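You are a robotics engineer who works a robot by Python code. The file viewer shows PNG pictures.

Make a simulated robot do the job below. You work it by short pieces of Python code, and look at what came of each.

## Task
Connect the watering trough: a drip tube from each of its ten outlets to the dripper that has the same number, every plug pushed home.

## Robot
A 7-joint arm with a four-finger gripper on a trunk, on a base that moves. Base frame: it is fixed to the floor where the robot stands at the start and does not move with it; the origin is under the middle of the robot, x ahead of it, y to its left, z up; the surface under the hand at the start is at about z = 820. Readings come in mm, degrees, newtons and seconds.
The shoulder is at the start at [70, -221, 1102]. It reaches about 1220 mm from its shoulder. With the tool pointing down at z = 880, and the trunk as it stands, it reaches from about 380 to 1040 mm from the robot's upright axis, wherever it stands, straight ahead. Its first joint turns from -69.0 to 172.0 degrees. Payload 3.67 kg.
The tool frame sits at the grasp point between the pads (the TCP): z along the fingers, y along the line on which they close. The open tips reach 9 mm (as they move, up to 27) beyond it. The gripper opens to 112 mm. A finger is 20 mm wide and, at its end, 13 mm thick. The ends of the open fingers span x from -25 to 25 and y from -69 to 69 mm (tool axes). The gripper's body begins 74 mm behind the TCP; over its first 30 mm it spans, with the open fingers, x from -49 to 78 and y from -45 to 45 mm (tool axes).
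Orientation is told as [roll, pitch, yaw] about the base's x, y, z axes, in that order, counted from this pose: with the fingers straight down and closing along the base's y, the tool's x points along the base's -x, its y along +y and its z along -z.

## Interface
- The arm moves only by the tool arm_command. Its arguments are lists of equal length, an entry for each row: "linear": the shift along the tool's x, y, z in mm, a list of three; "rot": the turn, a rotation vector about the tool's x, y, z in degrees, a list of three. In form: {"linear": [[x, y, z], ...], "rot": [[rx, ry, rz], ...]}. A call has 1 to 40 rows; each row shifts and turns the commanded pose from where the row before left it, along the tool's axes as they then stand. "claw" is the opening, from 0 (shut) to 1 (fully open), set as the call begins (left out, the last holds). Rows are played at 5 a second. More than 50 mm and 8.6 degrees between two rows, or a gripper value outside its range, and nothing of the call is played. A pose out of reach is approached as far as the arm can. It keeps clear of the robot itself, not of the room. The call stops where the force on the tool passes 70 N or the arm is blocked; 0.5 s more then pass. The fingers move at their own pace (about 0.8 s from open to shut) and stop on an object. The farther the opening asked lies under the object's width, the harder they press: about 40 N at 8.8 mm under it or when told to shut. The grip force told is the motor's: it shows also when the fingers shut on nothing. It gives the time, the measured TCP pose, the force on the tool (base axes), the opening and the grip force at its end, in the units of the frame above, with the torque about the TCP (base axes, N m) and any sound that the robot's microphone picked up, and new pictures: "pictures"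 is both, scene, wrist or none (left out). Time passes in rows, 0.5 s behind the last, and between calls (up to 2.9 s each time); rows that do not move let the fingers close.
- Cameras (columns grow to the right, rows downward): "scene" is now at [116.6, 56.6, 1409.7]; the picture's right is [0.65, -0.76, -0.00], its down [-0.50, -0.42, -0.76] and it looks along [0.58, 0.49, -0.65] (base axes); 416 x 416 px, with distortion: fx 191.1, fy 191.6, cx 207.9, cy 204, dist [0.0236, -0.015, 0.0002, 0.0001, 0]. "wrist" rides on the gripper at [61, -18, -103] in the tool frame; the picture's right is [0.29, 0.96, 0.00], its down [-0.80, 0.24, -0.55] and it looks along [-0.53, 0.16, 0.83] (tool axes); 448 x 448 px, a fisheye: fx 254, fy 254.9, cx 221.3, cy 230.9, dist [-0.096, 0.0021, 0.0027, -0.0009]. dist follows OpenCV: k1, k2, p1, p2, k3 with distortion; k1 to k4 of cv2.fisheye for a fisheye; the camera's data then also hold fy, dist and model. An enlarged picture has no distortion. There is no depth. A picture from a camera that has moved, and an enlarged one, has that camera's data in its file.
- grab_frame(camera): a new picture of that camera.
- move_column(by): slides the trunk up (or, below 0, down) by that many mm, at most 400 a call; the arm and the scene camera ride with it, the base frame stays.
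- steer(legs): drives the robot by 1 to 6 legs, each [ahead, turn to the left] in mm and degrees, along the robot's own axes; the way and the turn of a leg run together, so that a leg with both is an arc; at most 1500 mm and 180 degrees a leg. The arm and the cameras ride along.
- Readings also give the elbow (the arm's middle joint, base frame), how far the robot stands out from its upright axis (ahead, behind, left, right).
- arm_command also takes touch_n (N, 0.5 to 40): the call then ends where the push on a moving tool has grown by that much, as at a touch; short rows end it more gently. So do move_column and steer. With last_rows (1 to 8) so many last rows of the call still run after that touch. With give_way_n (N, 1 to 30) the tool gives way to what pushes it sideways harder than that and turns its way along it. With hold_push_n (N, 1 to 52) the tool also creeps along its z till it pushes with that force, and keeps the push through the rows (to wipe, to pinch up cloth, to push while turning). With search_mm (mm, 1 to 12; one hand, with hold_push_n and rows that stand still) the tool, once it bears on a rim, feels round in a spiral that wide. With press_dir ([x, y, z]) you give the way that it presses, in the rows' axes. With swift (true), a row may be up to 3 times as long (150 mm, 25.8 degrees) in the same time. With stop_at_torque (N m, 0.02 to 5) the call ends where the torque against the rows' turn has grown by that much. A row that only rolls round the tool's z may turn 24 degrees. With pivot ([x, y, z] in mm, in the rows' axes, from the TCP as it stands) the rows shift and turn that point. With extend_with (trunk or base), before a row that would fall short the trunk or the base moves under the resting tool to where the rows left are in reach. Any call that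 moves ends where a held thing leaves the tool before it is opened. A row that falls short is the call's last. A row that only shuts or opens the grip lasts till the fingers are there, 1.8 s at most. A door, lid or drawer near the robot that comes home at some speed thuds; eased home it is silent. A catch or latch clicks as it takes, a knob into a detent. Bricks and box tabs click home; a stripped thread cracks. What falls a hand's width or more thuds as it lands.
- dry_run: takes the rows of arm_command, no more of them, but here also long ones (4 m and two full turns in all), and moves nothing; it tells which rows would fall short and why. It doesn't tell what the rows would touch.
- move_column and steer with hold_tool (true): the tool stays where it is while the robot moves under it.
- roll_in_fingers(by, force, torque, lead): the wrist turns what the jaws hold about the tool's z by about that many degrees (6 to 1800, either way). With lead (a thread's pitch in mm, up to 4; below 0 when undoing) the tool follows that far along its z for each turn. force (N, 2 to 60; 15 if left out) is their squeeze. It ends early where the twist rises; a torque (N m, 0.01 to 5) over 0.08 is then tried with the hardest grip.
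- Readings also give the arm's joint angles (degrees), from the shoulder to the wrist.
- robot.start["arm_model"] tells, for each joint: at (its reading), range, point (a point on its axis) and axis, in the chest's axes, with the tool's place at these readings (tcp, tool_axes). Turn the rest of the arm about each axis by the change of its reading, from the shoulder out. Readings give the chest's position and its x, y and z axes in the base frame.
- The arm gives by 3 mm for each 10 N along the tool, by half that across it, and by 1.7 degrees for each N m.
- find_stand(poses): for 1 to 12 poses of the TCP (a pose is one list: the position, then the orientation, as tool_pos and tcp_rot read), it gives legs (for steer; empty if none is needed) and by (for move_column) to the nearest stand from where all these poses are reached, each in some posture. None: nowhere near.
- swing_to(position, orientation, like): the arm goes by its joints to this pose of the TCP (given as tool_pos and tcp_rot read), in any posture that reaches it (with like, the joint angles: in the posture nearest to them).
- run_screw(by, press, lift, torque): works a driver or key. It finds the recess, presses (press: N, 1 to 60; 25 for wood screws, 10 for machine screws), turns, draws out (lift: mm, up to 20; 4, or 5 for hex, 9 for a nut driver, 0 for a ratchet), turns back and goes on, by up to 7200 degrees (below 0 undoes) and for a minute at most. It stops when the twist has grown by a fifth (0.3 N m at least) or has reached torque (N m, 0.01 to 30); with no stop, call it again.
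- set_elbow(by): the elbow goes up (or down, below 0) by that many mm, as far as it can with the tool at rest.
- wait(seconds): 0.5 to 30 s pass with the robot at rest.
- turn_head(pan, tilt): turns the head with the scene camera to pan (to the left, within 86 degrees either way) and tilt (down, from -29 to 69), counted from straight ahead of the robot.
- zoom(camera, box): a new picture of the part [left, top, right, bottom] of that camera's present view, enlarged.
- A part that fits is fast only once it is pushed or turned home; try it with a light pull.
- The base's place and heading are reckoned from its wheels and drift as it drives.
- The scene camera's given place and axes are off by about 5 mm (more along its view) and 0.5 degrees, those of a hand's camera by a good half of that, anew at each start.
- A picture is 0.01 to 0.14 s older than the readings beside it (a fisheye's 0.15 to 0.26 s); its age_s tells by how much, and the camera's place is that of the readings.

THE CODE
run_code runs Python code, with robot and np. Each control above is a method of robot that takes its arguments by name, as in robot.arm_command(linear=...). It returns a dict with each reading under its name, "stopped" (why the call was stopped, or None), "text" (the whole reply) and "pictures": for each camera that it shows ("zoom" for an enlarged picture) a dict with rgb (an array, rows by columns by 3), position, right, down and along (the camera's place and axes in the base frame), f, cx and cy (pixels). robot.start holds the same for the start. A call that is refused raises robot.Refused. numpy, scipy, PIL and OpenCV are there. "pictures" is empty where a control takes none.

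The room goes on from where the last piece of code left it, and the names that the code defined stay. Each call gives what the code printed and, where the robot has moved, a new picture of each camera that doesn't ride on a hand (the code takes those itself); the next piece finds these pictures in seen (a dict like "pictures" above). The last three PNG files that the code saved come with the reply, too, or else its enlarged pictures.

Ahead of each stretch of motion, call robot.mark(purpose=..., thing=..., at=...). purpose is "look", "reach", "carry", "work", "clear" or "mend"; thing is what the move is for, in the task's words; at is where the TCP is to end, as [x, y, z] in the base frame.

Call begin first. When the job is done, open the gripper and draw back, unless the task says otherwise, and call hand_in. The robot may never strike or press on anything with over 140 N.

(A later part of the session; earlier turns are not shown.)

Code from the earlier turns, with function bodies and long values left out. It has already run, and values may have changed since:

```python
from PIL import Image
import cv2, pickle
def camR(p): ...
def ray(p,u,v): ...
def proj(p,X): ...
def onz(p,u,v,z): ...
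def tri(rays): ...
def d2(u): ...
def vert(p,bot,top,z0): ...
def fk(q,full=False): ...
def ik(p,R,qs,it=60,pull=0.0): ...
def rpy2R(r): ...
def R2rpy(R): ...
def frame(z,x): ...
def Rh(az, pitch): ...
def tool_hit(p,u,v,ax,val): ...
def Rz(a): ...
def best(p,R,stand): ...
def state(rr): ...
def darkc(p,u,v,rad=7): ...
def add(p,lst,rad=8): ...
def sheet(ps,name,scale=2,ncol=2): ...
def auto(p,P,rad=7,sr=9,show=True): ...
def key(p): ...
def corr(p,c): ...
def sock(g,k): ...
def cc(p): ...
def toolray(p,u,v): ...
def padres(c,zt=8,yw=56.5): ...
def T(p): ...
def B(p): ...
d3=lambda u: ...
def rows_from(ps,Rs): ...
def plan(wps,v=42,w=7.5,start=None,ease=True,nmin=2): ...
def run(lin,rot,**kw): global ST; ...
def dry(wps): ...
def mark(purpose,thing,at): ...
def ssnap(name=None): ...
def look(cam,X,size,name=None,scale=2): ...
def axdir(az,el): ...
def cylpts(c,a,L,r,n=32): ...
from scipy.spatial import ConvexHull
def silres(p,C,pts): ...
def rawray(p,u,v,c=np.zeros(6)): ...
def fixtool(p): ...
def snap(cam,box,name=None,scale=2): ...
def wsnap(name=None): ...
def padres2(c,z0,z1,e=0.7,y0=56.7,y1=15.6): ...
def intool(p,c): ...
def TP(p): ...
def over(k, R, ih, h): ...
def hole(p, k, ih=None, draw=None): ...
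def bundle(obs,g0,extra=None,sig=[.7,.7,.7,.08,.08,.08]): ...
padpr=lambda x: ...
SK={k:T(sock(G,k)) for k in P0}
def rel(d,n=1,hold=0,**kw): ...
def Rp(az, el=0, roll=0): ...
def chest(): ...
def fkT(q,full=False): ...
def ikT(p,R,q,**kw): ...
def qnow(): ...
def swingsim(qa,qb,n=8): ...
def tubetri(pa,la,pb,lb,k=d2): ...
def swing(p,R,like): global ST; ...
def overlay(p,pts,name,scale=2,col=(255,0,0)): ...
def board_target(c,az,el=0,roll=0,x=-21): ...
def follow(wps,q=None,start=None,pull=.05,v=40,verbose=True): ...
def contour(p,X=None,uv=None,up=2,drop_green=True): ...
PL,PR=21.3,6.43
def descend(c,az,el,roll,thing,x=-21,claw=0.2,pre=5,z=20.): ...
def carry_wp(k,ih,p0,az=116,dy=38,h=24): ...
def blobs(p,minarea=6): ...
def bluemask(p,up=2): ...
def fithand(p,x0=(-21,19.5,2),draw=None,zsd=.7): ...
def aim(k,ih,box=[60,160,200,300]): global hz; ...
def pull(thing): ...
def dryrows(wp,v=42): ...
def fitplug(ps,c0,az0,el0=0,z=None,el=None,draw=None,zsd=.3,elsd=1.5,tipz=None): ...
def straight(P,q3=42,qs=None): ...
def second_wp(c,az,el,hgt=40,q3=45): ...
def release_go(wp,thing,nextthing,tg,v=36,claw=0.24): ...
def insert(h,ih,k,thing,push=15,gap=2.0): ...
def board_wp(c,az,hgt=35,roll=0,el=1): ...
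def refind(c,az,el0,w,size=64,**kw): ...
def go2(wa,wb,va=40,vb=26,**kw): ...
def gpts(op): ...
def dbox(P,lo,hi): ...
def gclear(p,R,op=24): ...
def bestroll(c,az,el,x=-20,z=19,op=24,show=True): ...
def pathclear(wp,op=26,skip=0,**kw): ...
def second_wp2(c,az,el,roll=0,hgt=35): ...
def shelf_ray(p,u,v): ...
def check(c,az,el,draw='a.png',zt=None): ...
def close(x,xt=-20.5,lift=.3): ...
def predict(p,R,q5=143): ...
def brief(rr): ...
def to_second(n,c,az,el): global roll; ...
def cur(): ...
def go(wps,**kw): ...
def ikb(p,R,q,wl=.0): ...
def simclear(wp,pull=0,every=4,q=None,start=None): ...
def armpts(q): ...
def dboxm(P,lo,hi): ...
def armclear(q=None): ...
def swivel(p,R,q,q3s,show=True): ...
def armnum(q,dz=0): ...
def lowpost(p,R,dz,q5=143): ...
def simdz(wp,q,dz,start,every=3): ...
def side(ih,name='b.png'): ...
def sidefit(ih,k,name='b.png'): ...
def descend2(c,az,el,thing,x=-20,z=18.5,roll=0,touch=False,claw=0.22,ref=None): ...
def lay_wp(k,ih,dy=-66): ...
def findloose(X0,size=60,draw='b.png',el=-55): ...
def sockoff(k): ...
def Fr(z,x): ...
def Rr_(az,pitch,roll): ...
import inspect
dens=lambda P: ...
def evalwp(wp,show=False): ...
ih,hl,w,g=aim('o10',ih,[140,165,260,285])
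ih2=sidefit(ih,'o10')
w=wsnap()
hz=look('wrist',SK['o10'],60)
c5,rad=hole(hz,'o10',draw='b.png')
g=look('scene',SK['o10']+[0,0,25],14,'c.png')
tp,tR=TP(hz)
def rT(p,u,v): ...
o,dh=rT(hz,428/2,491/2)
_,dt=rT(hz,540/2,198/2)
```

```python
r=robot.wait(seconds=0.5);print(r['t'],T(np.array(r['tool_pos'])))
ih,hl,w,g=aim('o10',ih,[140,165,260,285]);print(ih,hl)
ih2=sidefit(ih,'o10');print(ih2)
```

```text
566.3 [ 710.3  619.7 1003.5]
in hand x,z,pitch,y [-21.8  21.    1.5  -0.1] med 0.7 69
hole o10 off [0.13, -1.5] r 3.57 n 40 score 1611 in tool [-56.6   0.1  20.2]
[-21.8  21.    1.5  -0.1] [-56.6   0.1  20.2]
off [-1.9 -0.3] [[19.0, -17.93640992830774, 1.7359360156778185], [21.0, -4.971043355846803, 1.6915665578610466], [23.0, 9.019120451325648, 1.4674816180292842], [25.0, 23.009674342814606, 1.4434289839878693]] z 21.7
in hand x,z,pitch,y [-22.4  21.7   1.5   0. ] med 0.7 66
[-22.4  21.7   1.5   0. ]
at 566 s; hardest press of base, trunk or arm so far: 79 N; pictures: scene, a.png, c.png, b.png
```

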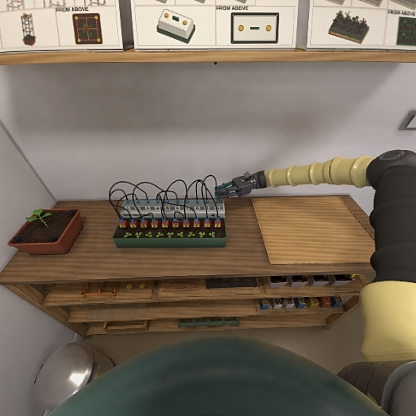

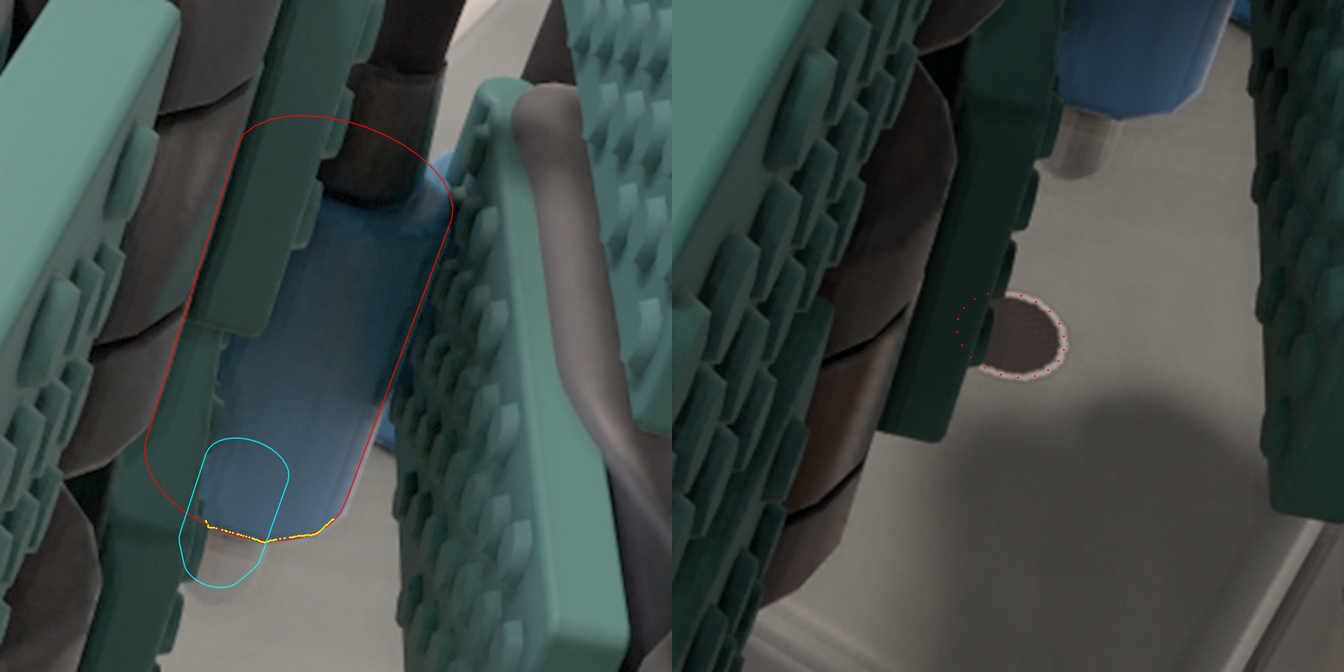

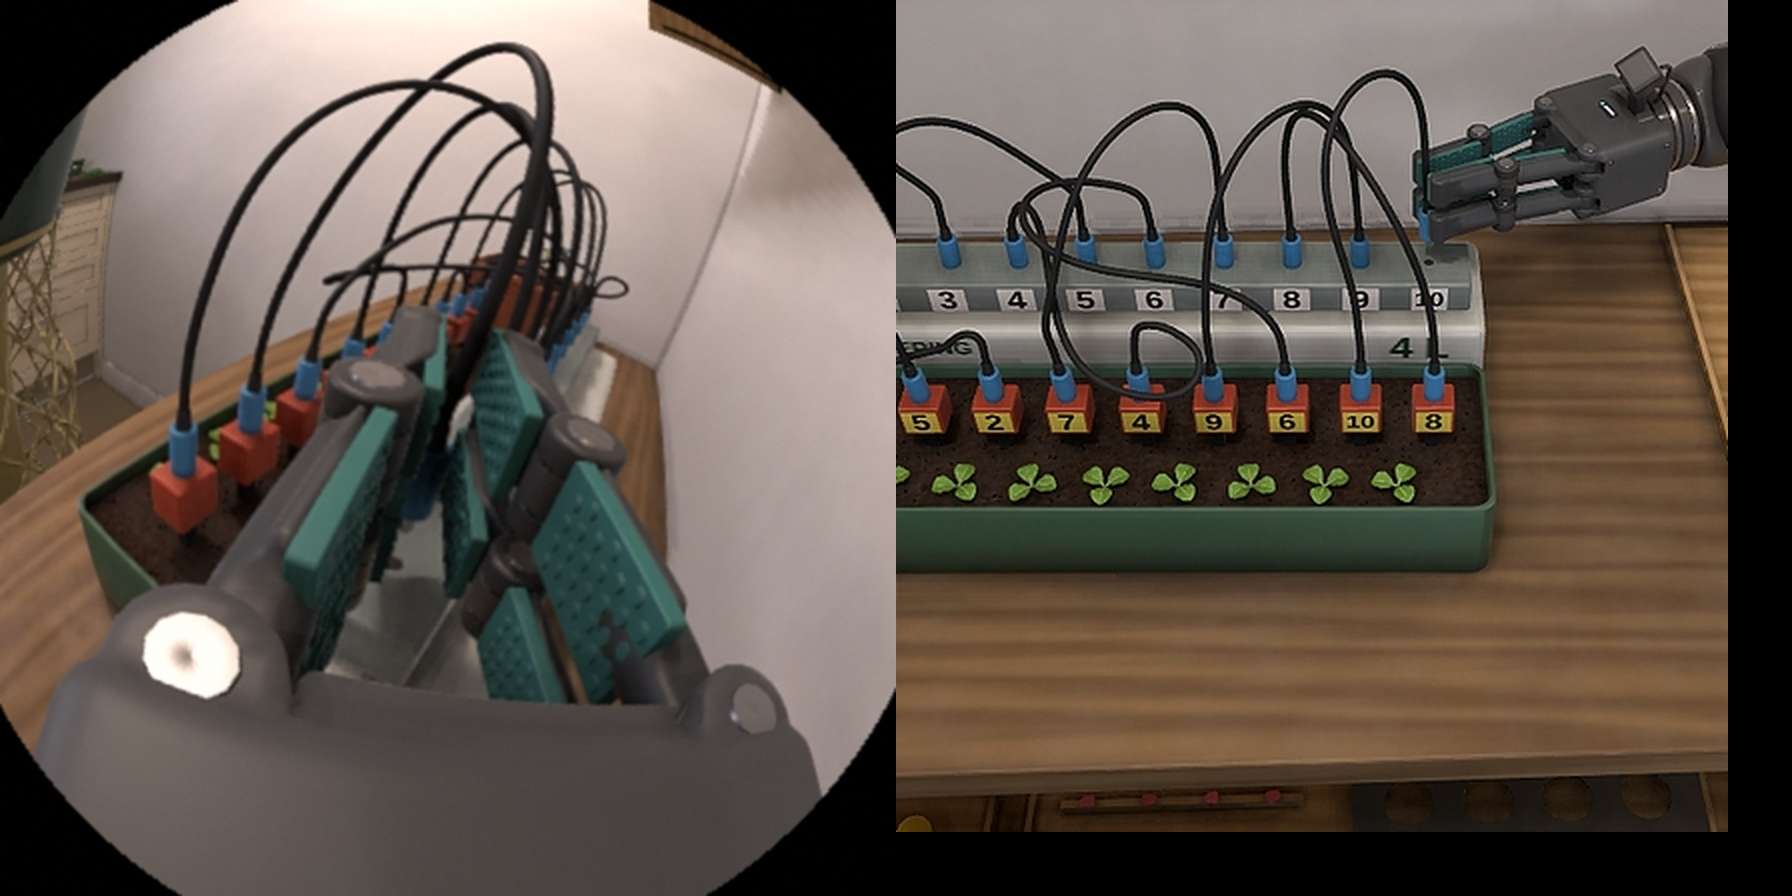

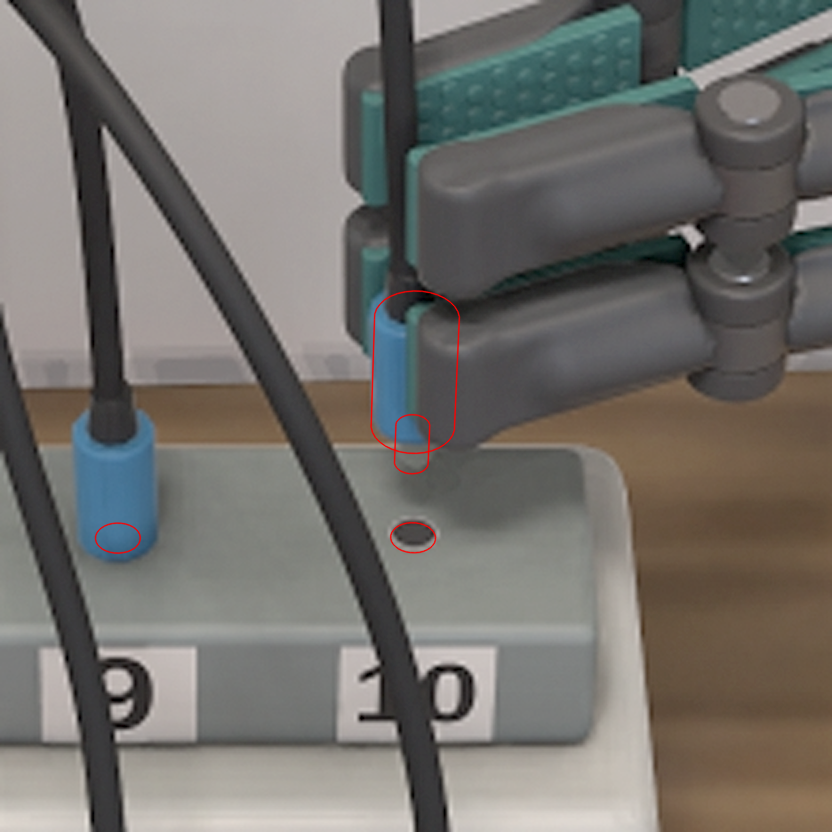

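```python
ih=ih2;hl=np.array([-57.5,0.3,22.1]);ok=insert(hl,ih,'o10','drip tube 10 plug into outlet 10');print(ok)
```

```text
move [-13.7   0.3  -0.1]
t=570.4 pos=[710.4 619.9 978.4] F=[-0.3 -1.5  1.4] w=12.7 q=[96, 45, 48, 77, 22, -78, 54] stop=stopped in row 18: the force on the tool changed by as much as
    ['heard: snap', 'stops so far: 2']
shoulder over socket [-1.9  0.3 -0.8]
t=571.6 pos=[710.5 620.  978.6] F=[-2.  -1.3 -2.5] w=12.7 q=[96, 45, 48, 77, 22, -78, 54] stop=stopped in row 3: the force on the tool changed by as much as 
    ['stops so far: 2']
True
at 572 s; hardest press of base, trunk or arm so far: 79 N; pictures: scene
```

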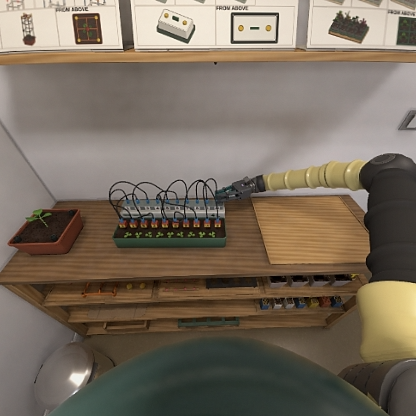

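```python
p0,Rr=cur()
wp=[(p0-Rr[:,2]*40+[0,0,3],Rr),(p0-Rr[:,2]*95+[-22,0,25],Rh(108,6)),((700,440,1040),Rh(102,10))]
dryrows(wp,36);simclear(wp)
mark('clear','drip tube 10 plug in outlet 10',np.array(wp[-1][0],float))
run([[0,0,0]],[[0,0,0]],claw=0.3);go(wp,v=36)
```

```text
8 every row is in reach
[96, 45, 48, 76, 21, -79, 55] 0 elbow [ 464.  202. 1253.] wrist [807. 408. 985.] axis to manifold,drippers,bench,shelf [220. 291. 155. 268.]
[103, 53, 44, 79, 18, -76, 58] 0 elbow [ 421.  143. 1284.] wrist [ 793.  316. 1033.] axis to manifold,drippers,bench,shelf [313. 368. 203. 270.]
[111, 62, 40, 85, 12, -73, 62] 0 elbow [ 356.   77. 1304.] wrist [ 750.  233. 1076.] axis to manifold,drippers,bench,shelf [399. 436. 246. 286.]
[112, 63, 40, 85, 12, -73, 62] 0 elbow [ 350.   72. 1305.] wrist [ 745.  227. 1078.] axis to manifold,drippers,bench,shelf [406. 441. 248. 288.]
t=572.2 pos=[710.6 619.4 978.2] F=[ 0.5 -0.2 -0.5] w=33.7 q=[96, 45, 48, 77, 22, -78, 54] stop=
    ['mean force: [-0.7, -0.25, -0.97]', 'stops so far: 2']
t=574.1 pos=[ 699.5  440.3 1041.4] F=[0.3 0.  0.5] w=33.7 q=[112, 63, 39, 85, 12, -73, 62] stop=
    ['stops so far: 2']
at 574 s; hardest press of base, trunk or arm so far: 79 N; pictures: scene
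```

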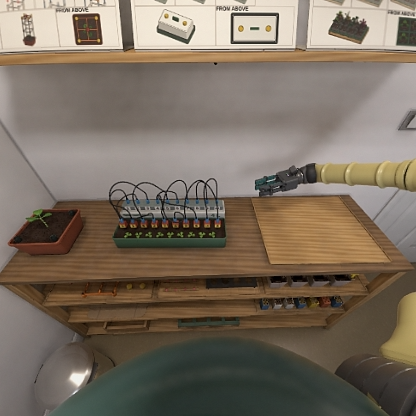

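```python
snap('scene',[100,160,235,295],'a.png')
gl=snap('scene',[105,175,170,240]);gr=snap('scene',[163,172,231,240]);sheet([gl,gr],'b.png')
w=wsnap();u,v=proj(cc(w),B(np.array([650,800,985.])))[0];snap('wrist',[u-70,v-70,u+70,v+70],'c.png');print(cur())
```

```text
(array([ 699.5,  440.3, 1041.4]), array([[-0. ,  1. , -0.2],
       [ 0.2,  0.2,  1. ],
       [ 1. ,  0. , -0.2]]))
at 574 s; hardest press of base, trunk or arm so far: 79 N; pictures: a.png, b.png, c.png
```

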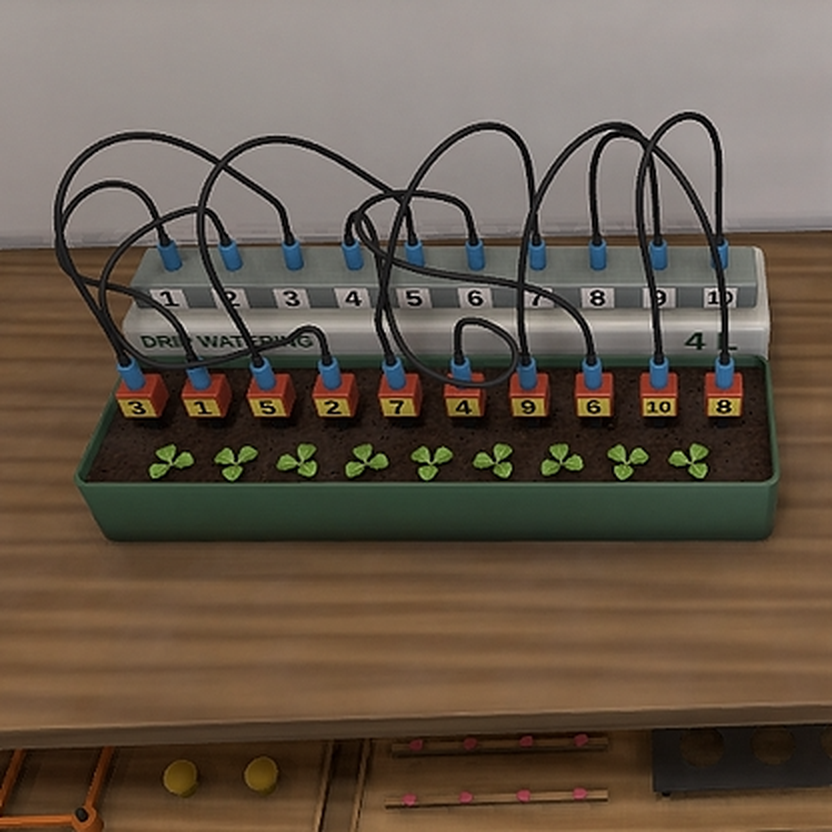

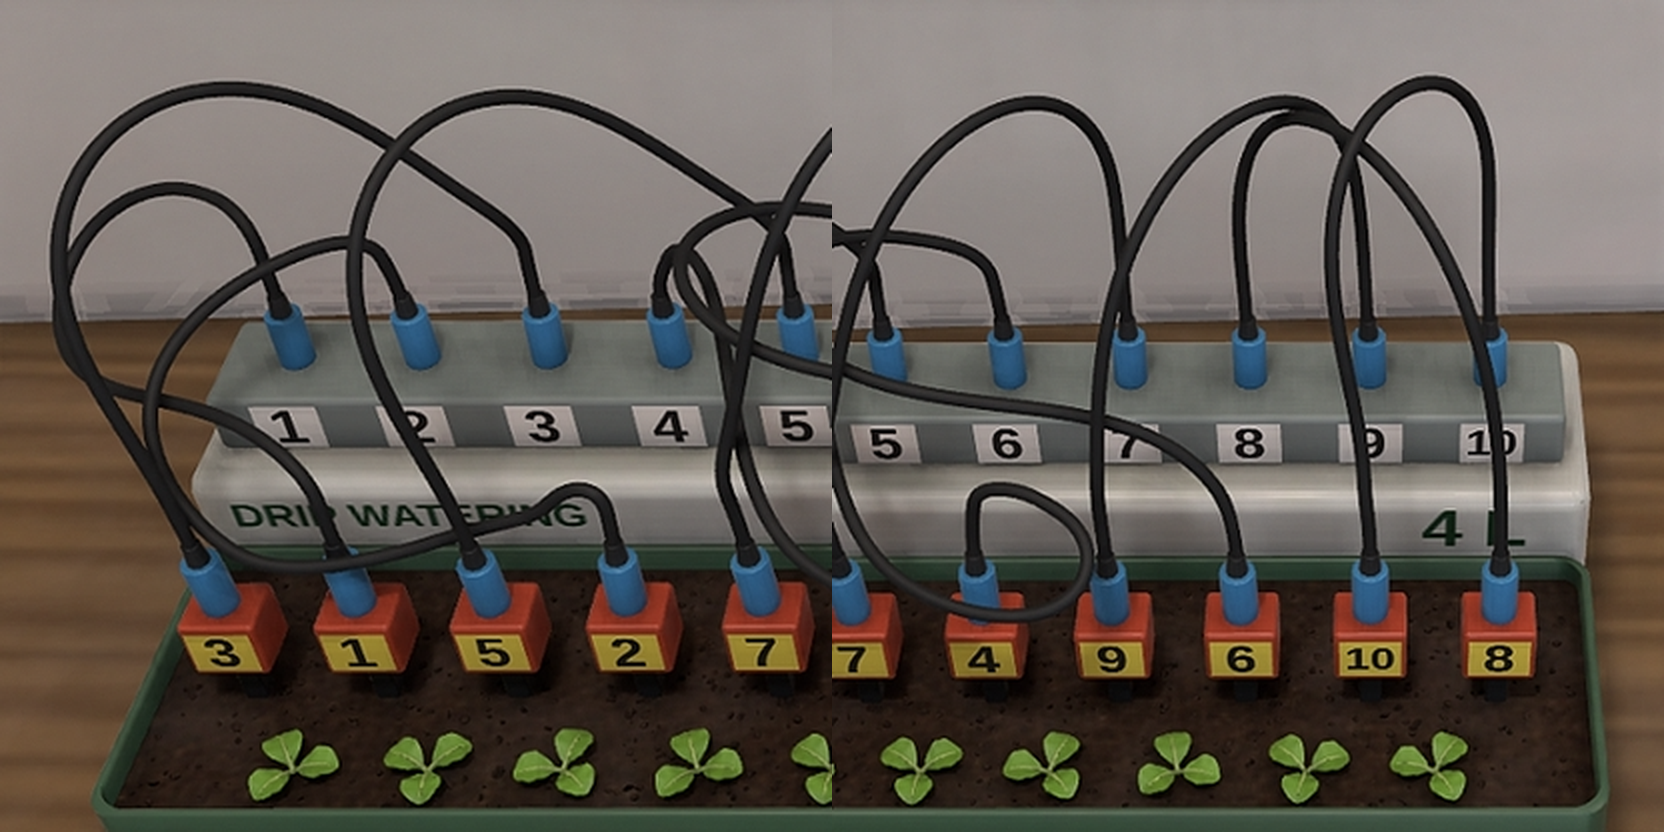

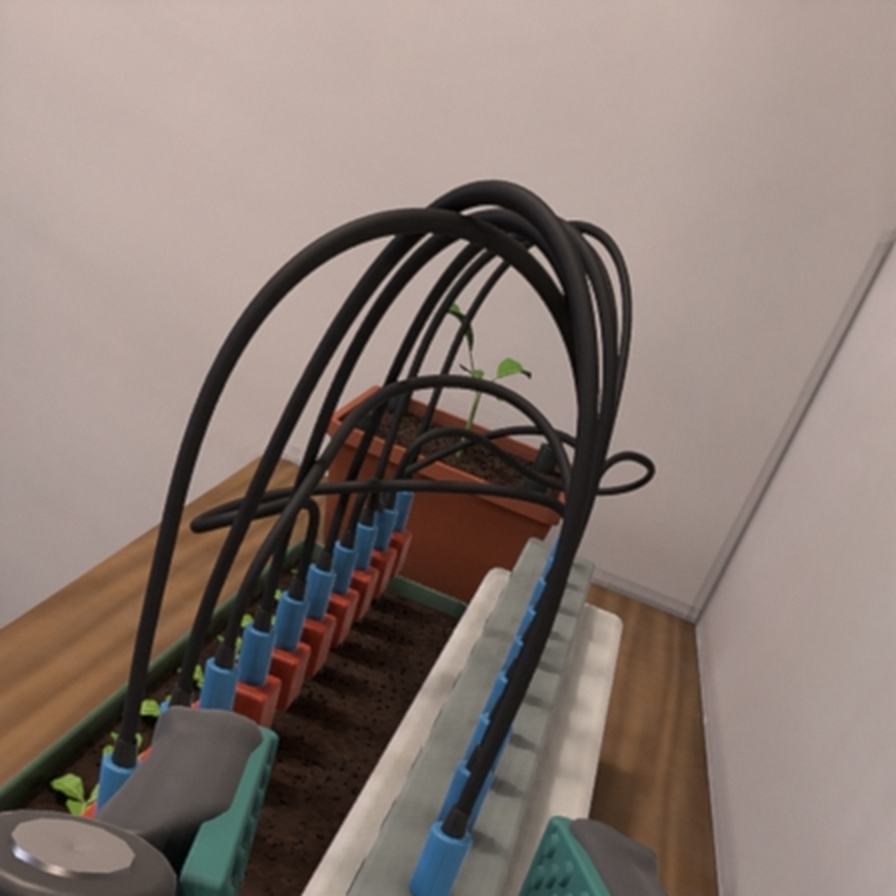

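```python
ims=[]
for row in 'od':
    r_=[]
    for i in range(1,11):
        k=f'{row}{i}';X=SK[k]+[-.5,-.1,PL/2];p=look('scene',X,12)
        im=(255*(p['rgb']/255.)**.8).astype(np.uint8).copy();uv=proj(cc(p),B(cylpts(X,np.array([0,0,-1.]),PL,PR)))
        cv2.polylines(im,[np.round(uv[ConvexHull(uv).vertices]*8).astype(np.int32)],True,(255,0,0),1,cv2.LINE_AA,3)
        u,v=np.round(uv.mean(0)).astype(int);r_.append(cv2.resize(im[v-70:v+70,u-42:u+42],None,fx=2,fy=2,interpolation=cv2.INTER_CUBIC))
    ims.append(np.hstack(r_))
Image.fromarray(np.vstack(ims)).save('a.png')
snap('scene',[0,0,416,416],'b.png');
```

```text
at 574 s; hardest press of base, trunk or arm so far: 79 N; pictures: a.png, b.png
```

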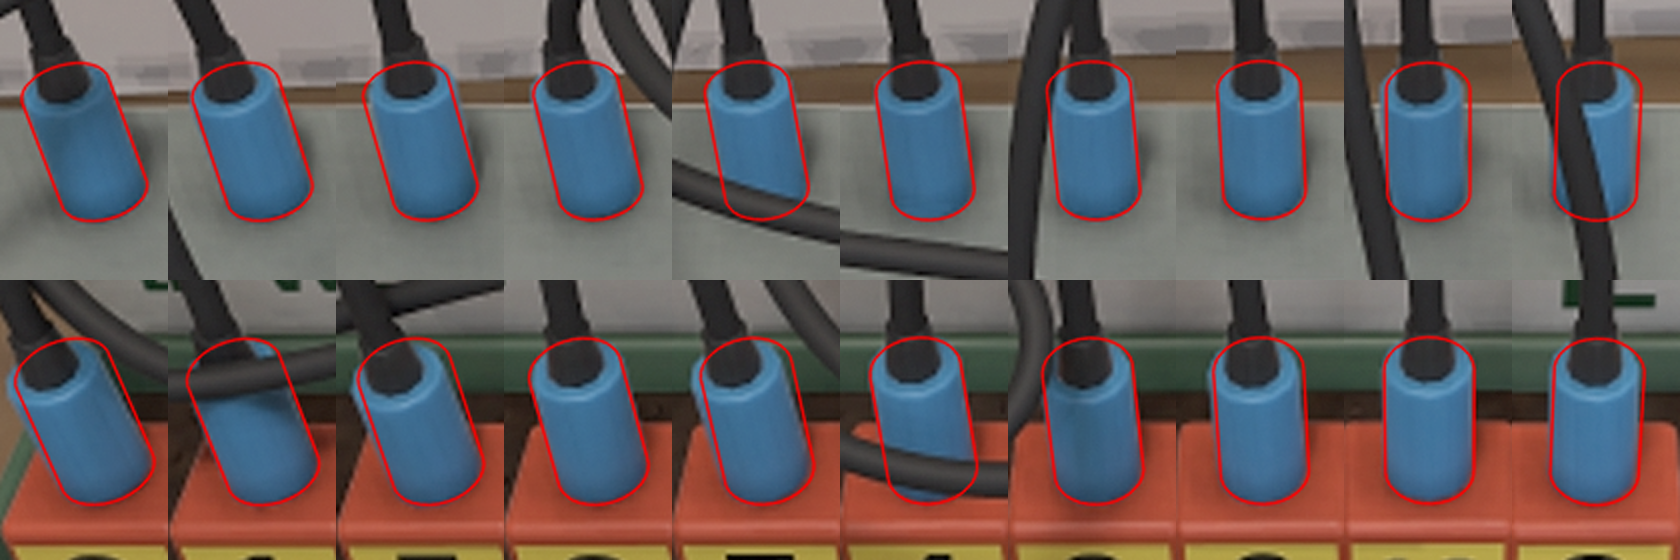

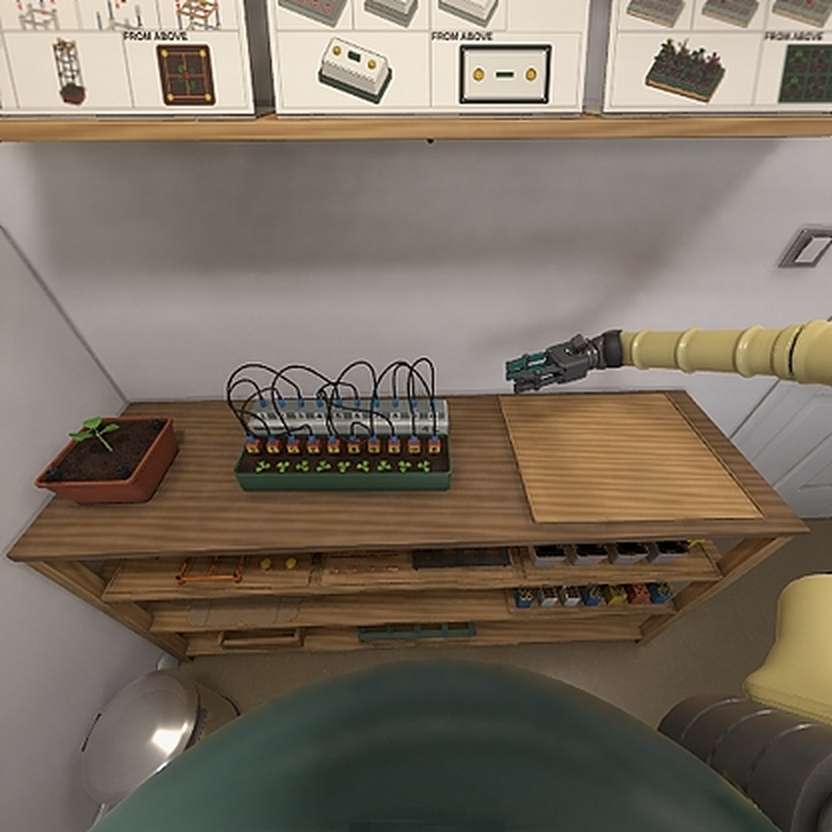

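Request:
hand_in()

```text
Handed in.
```

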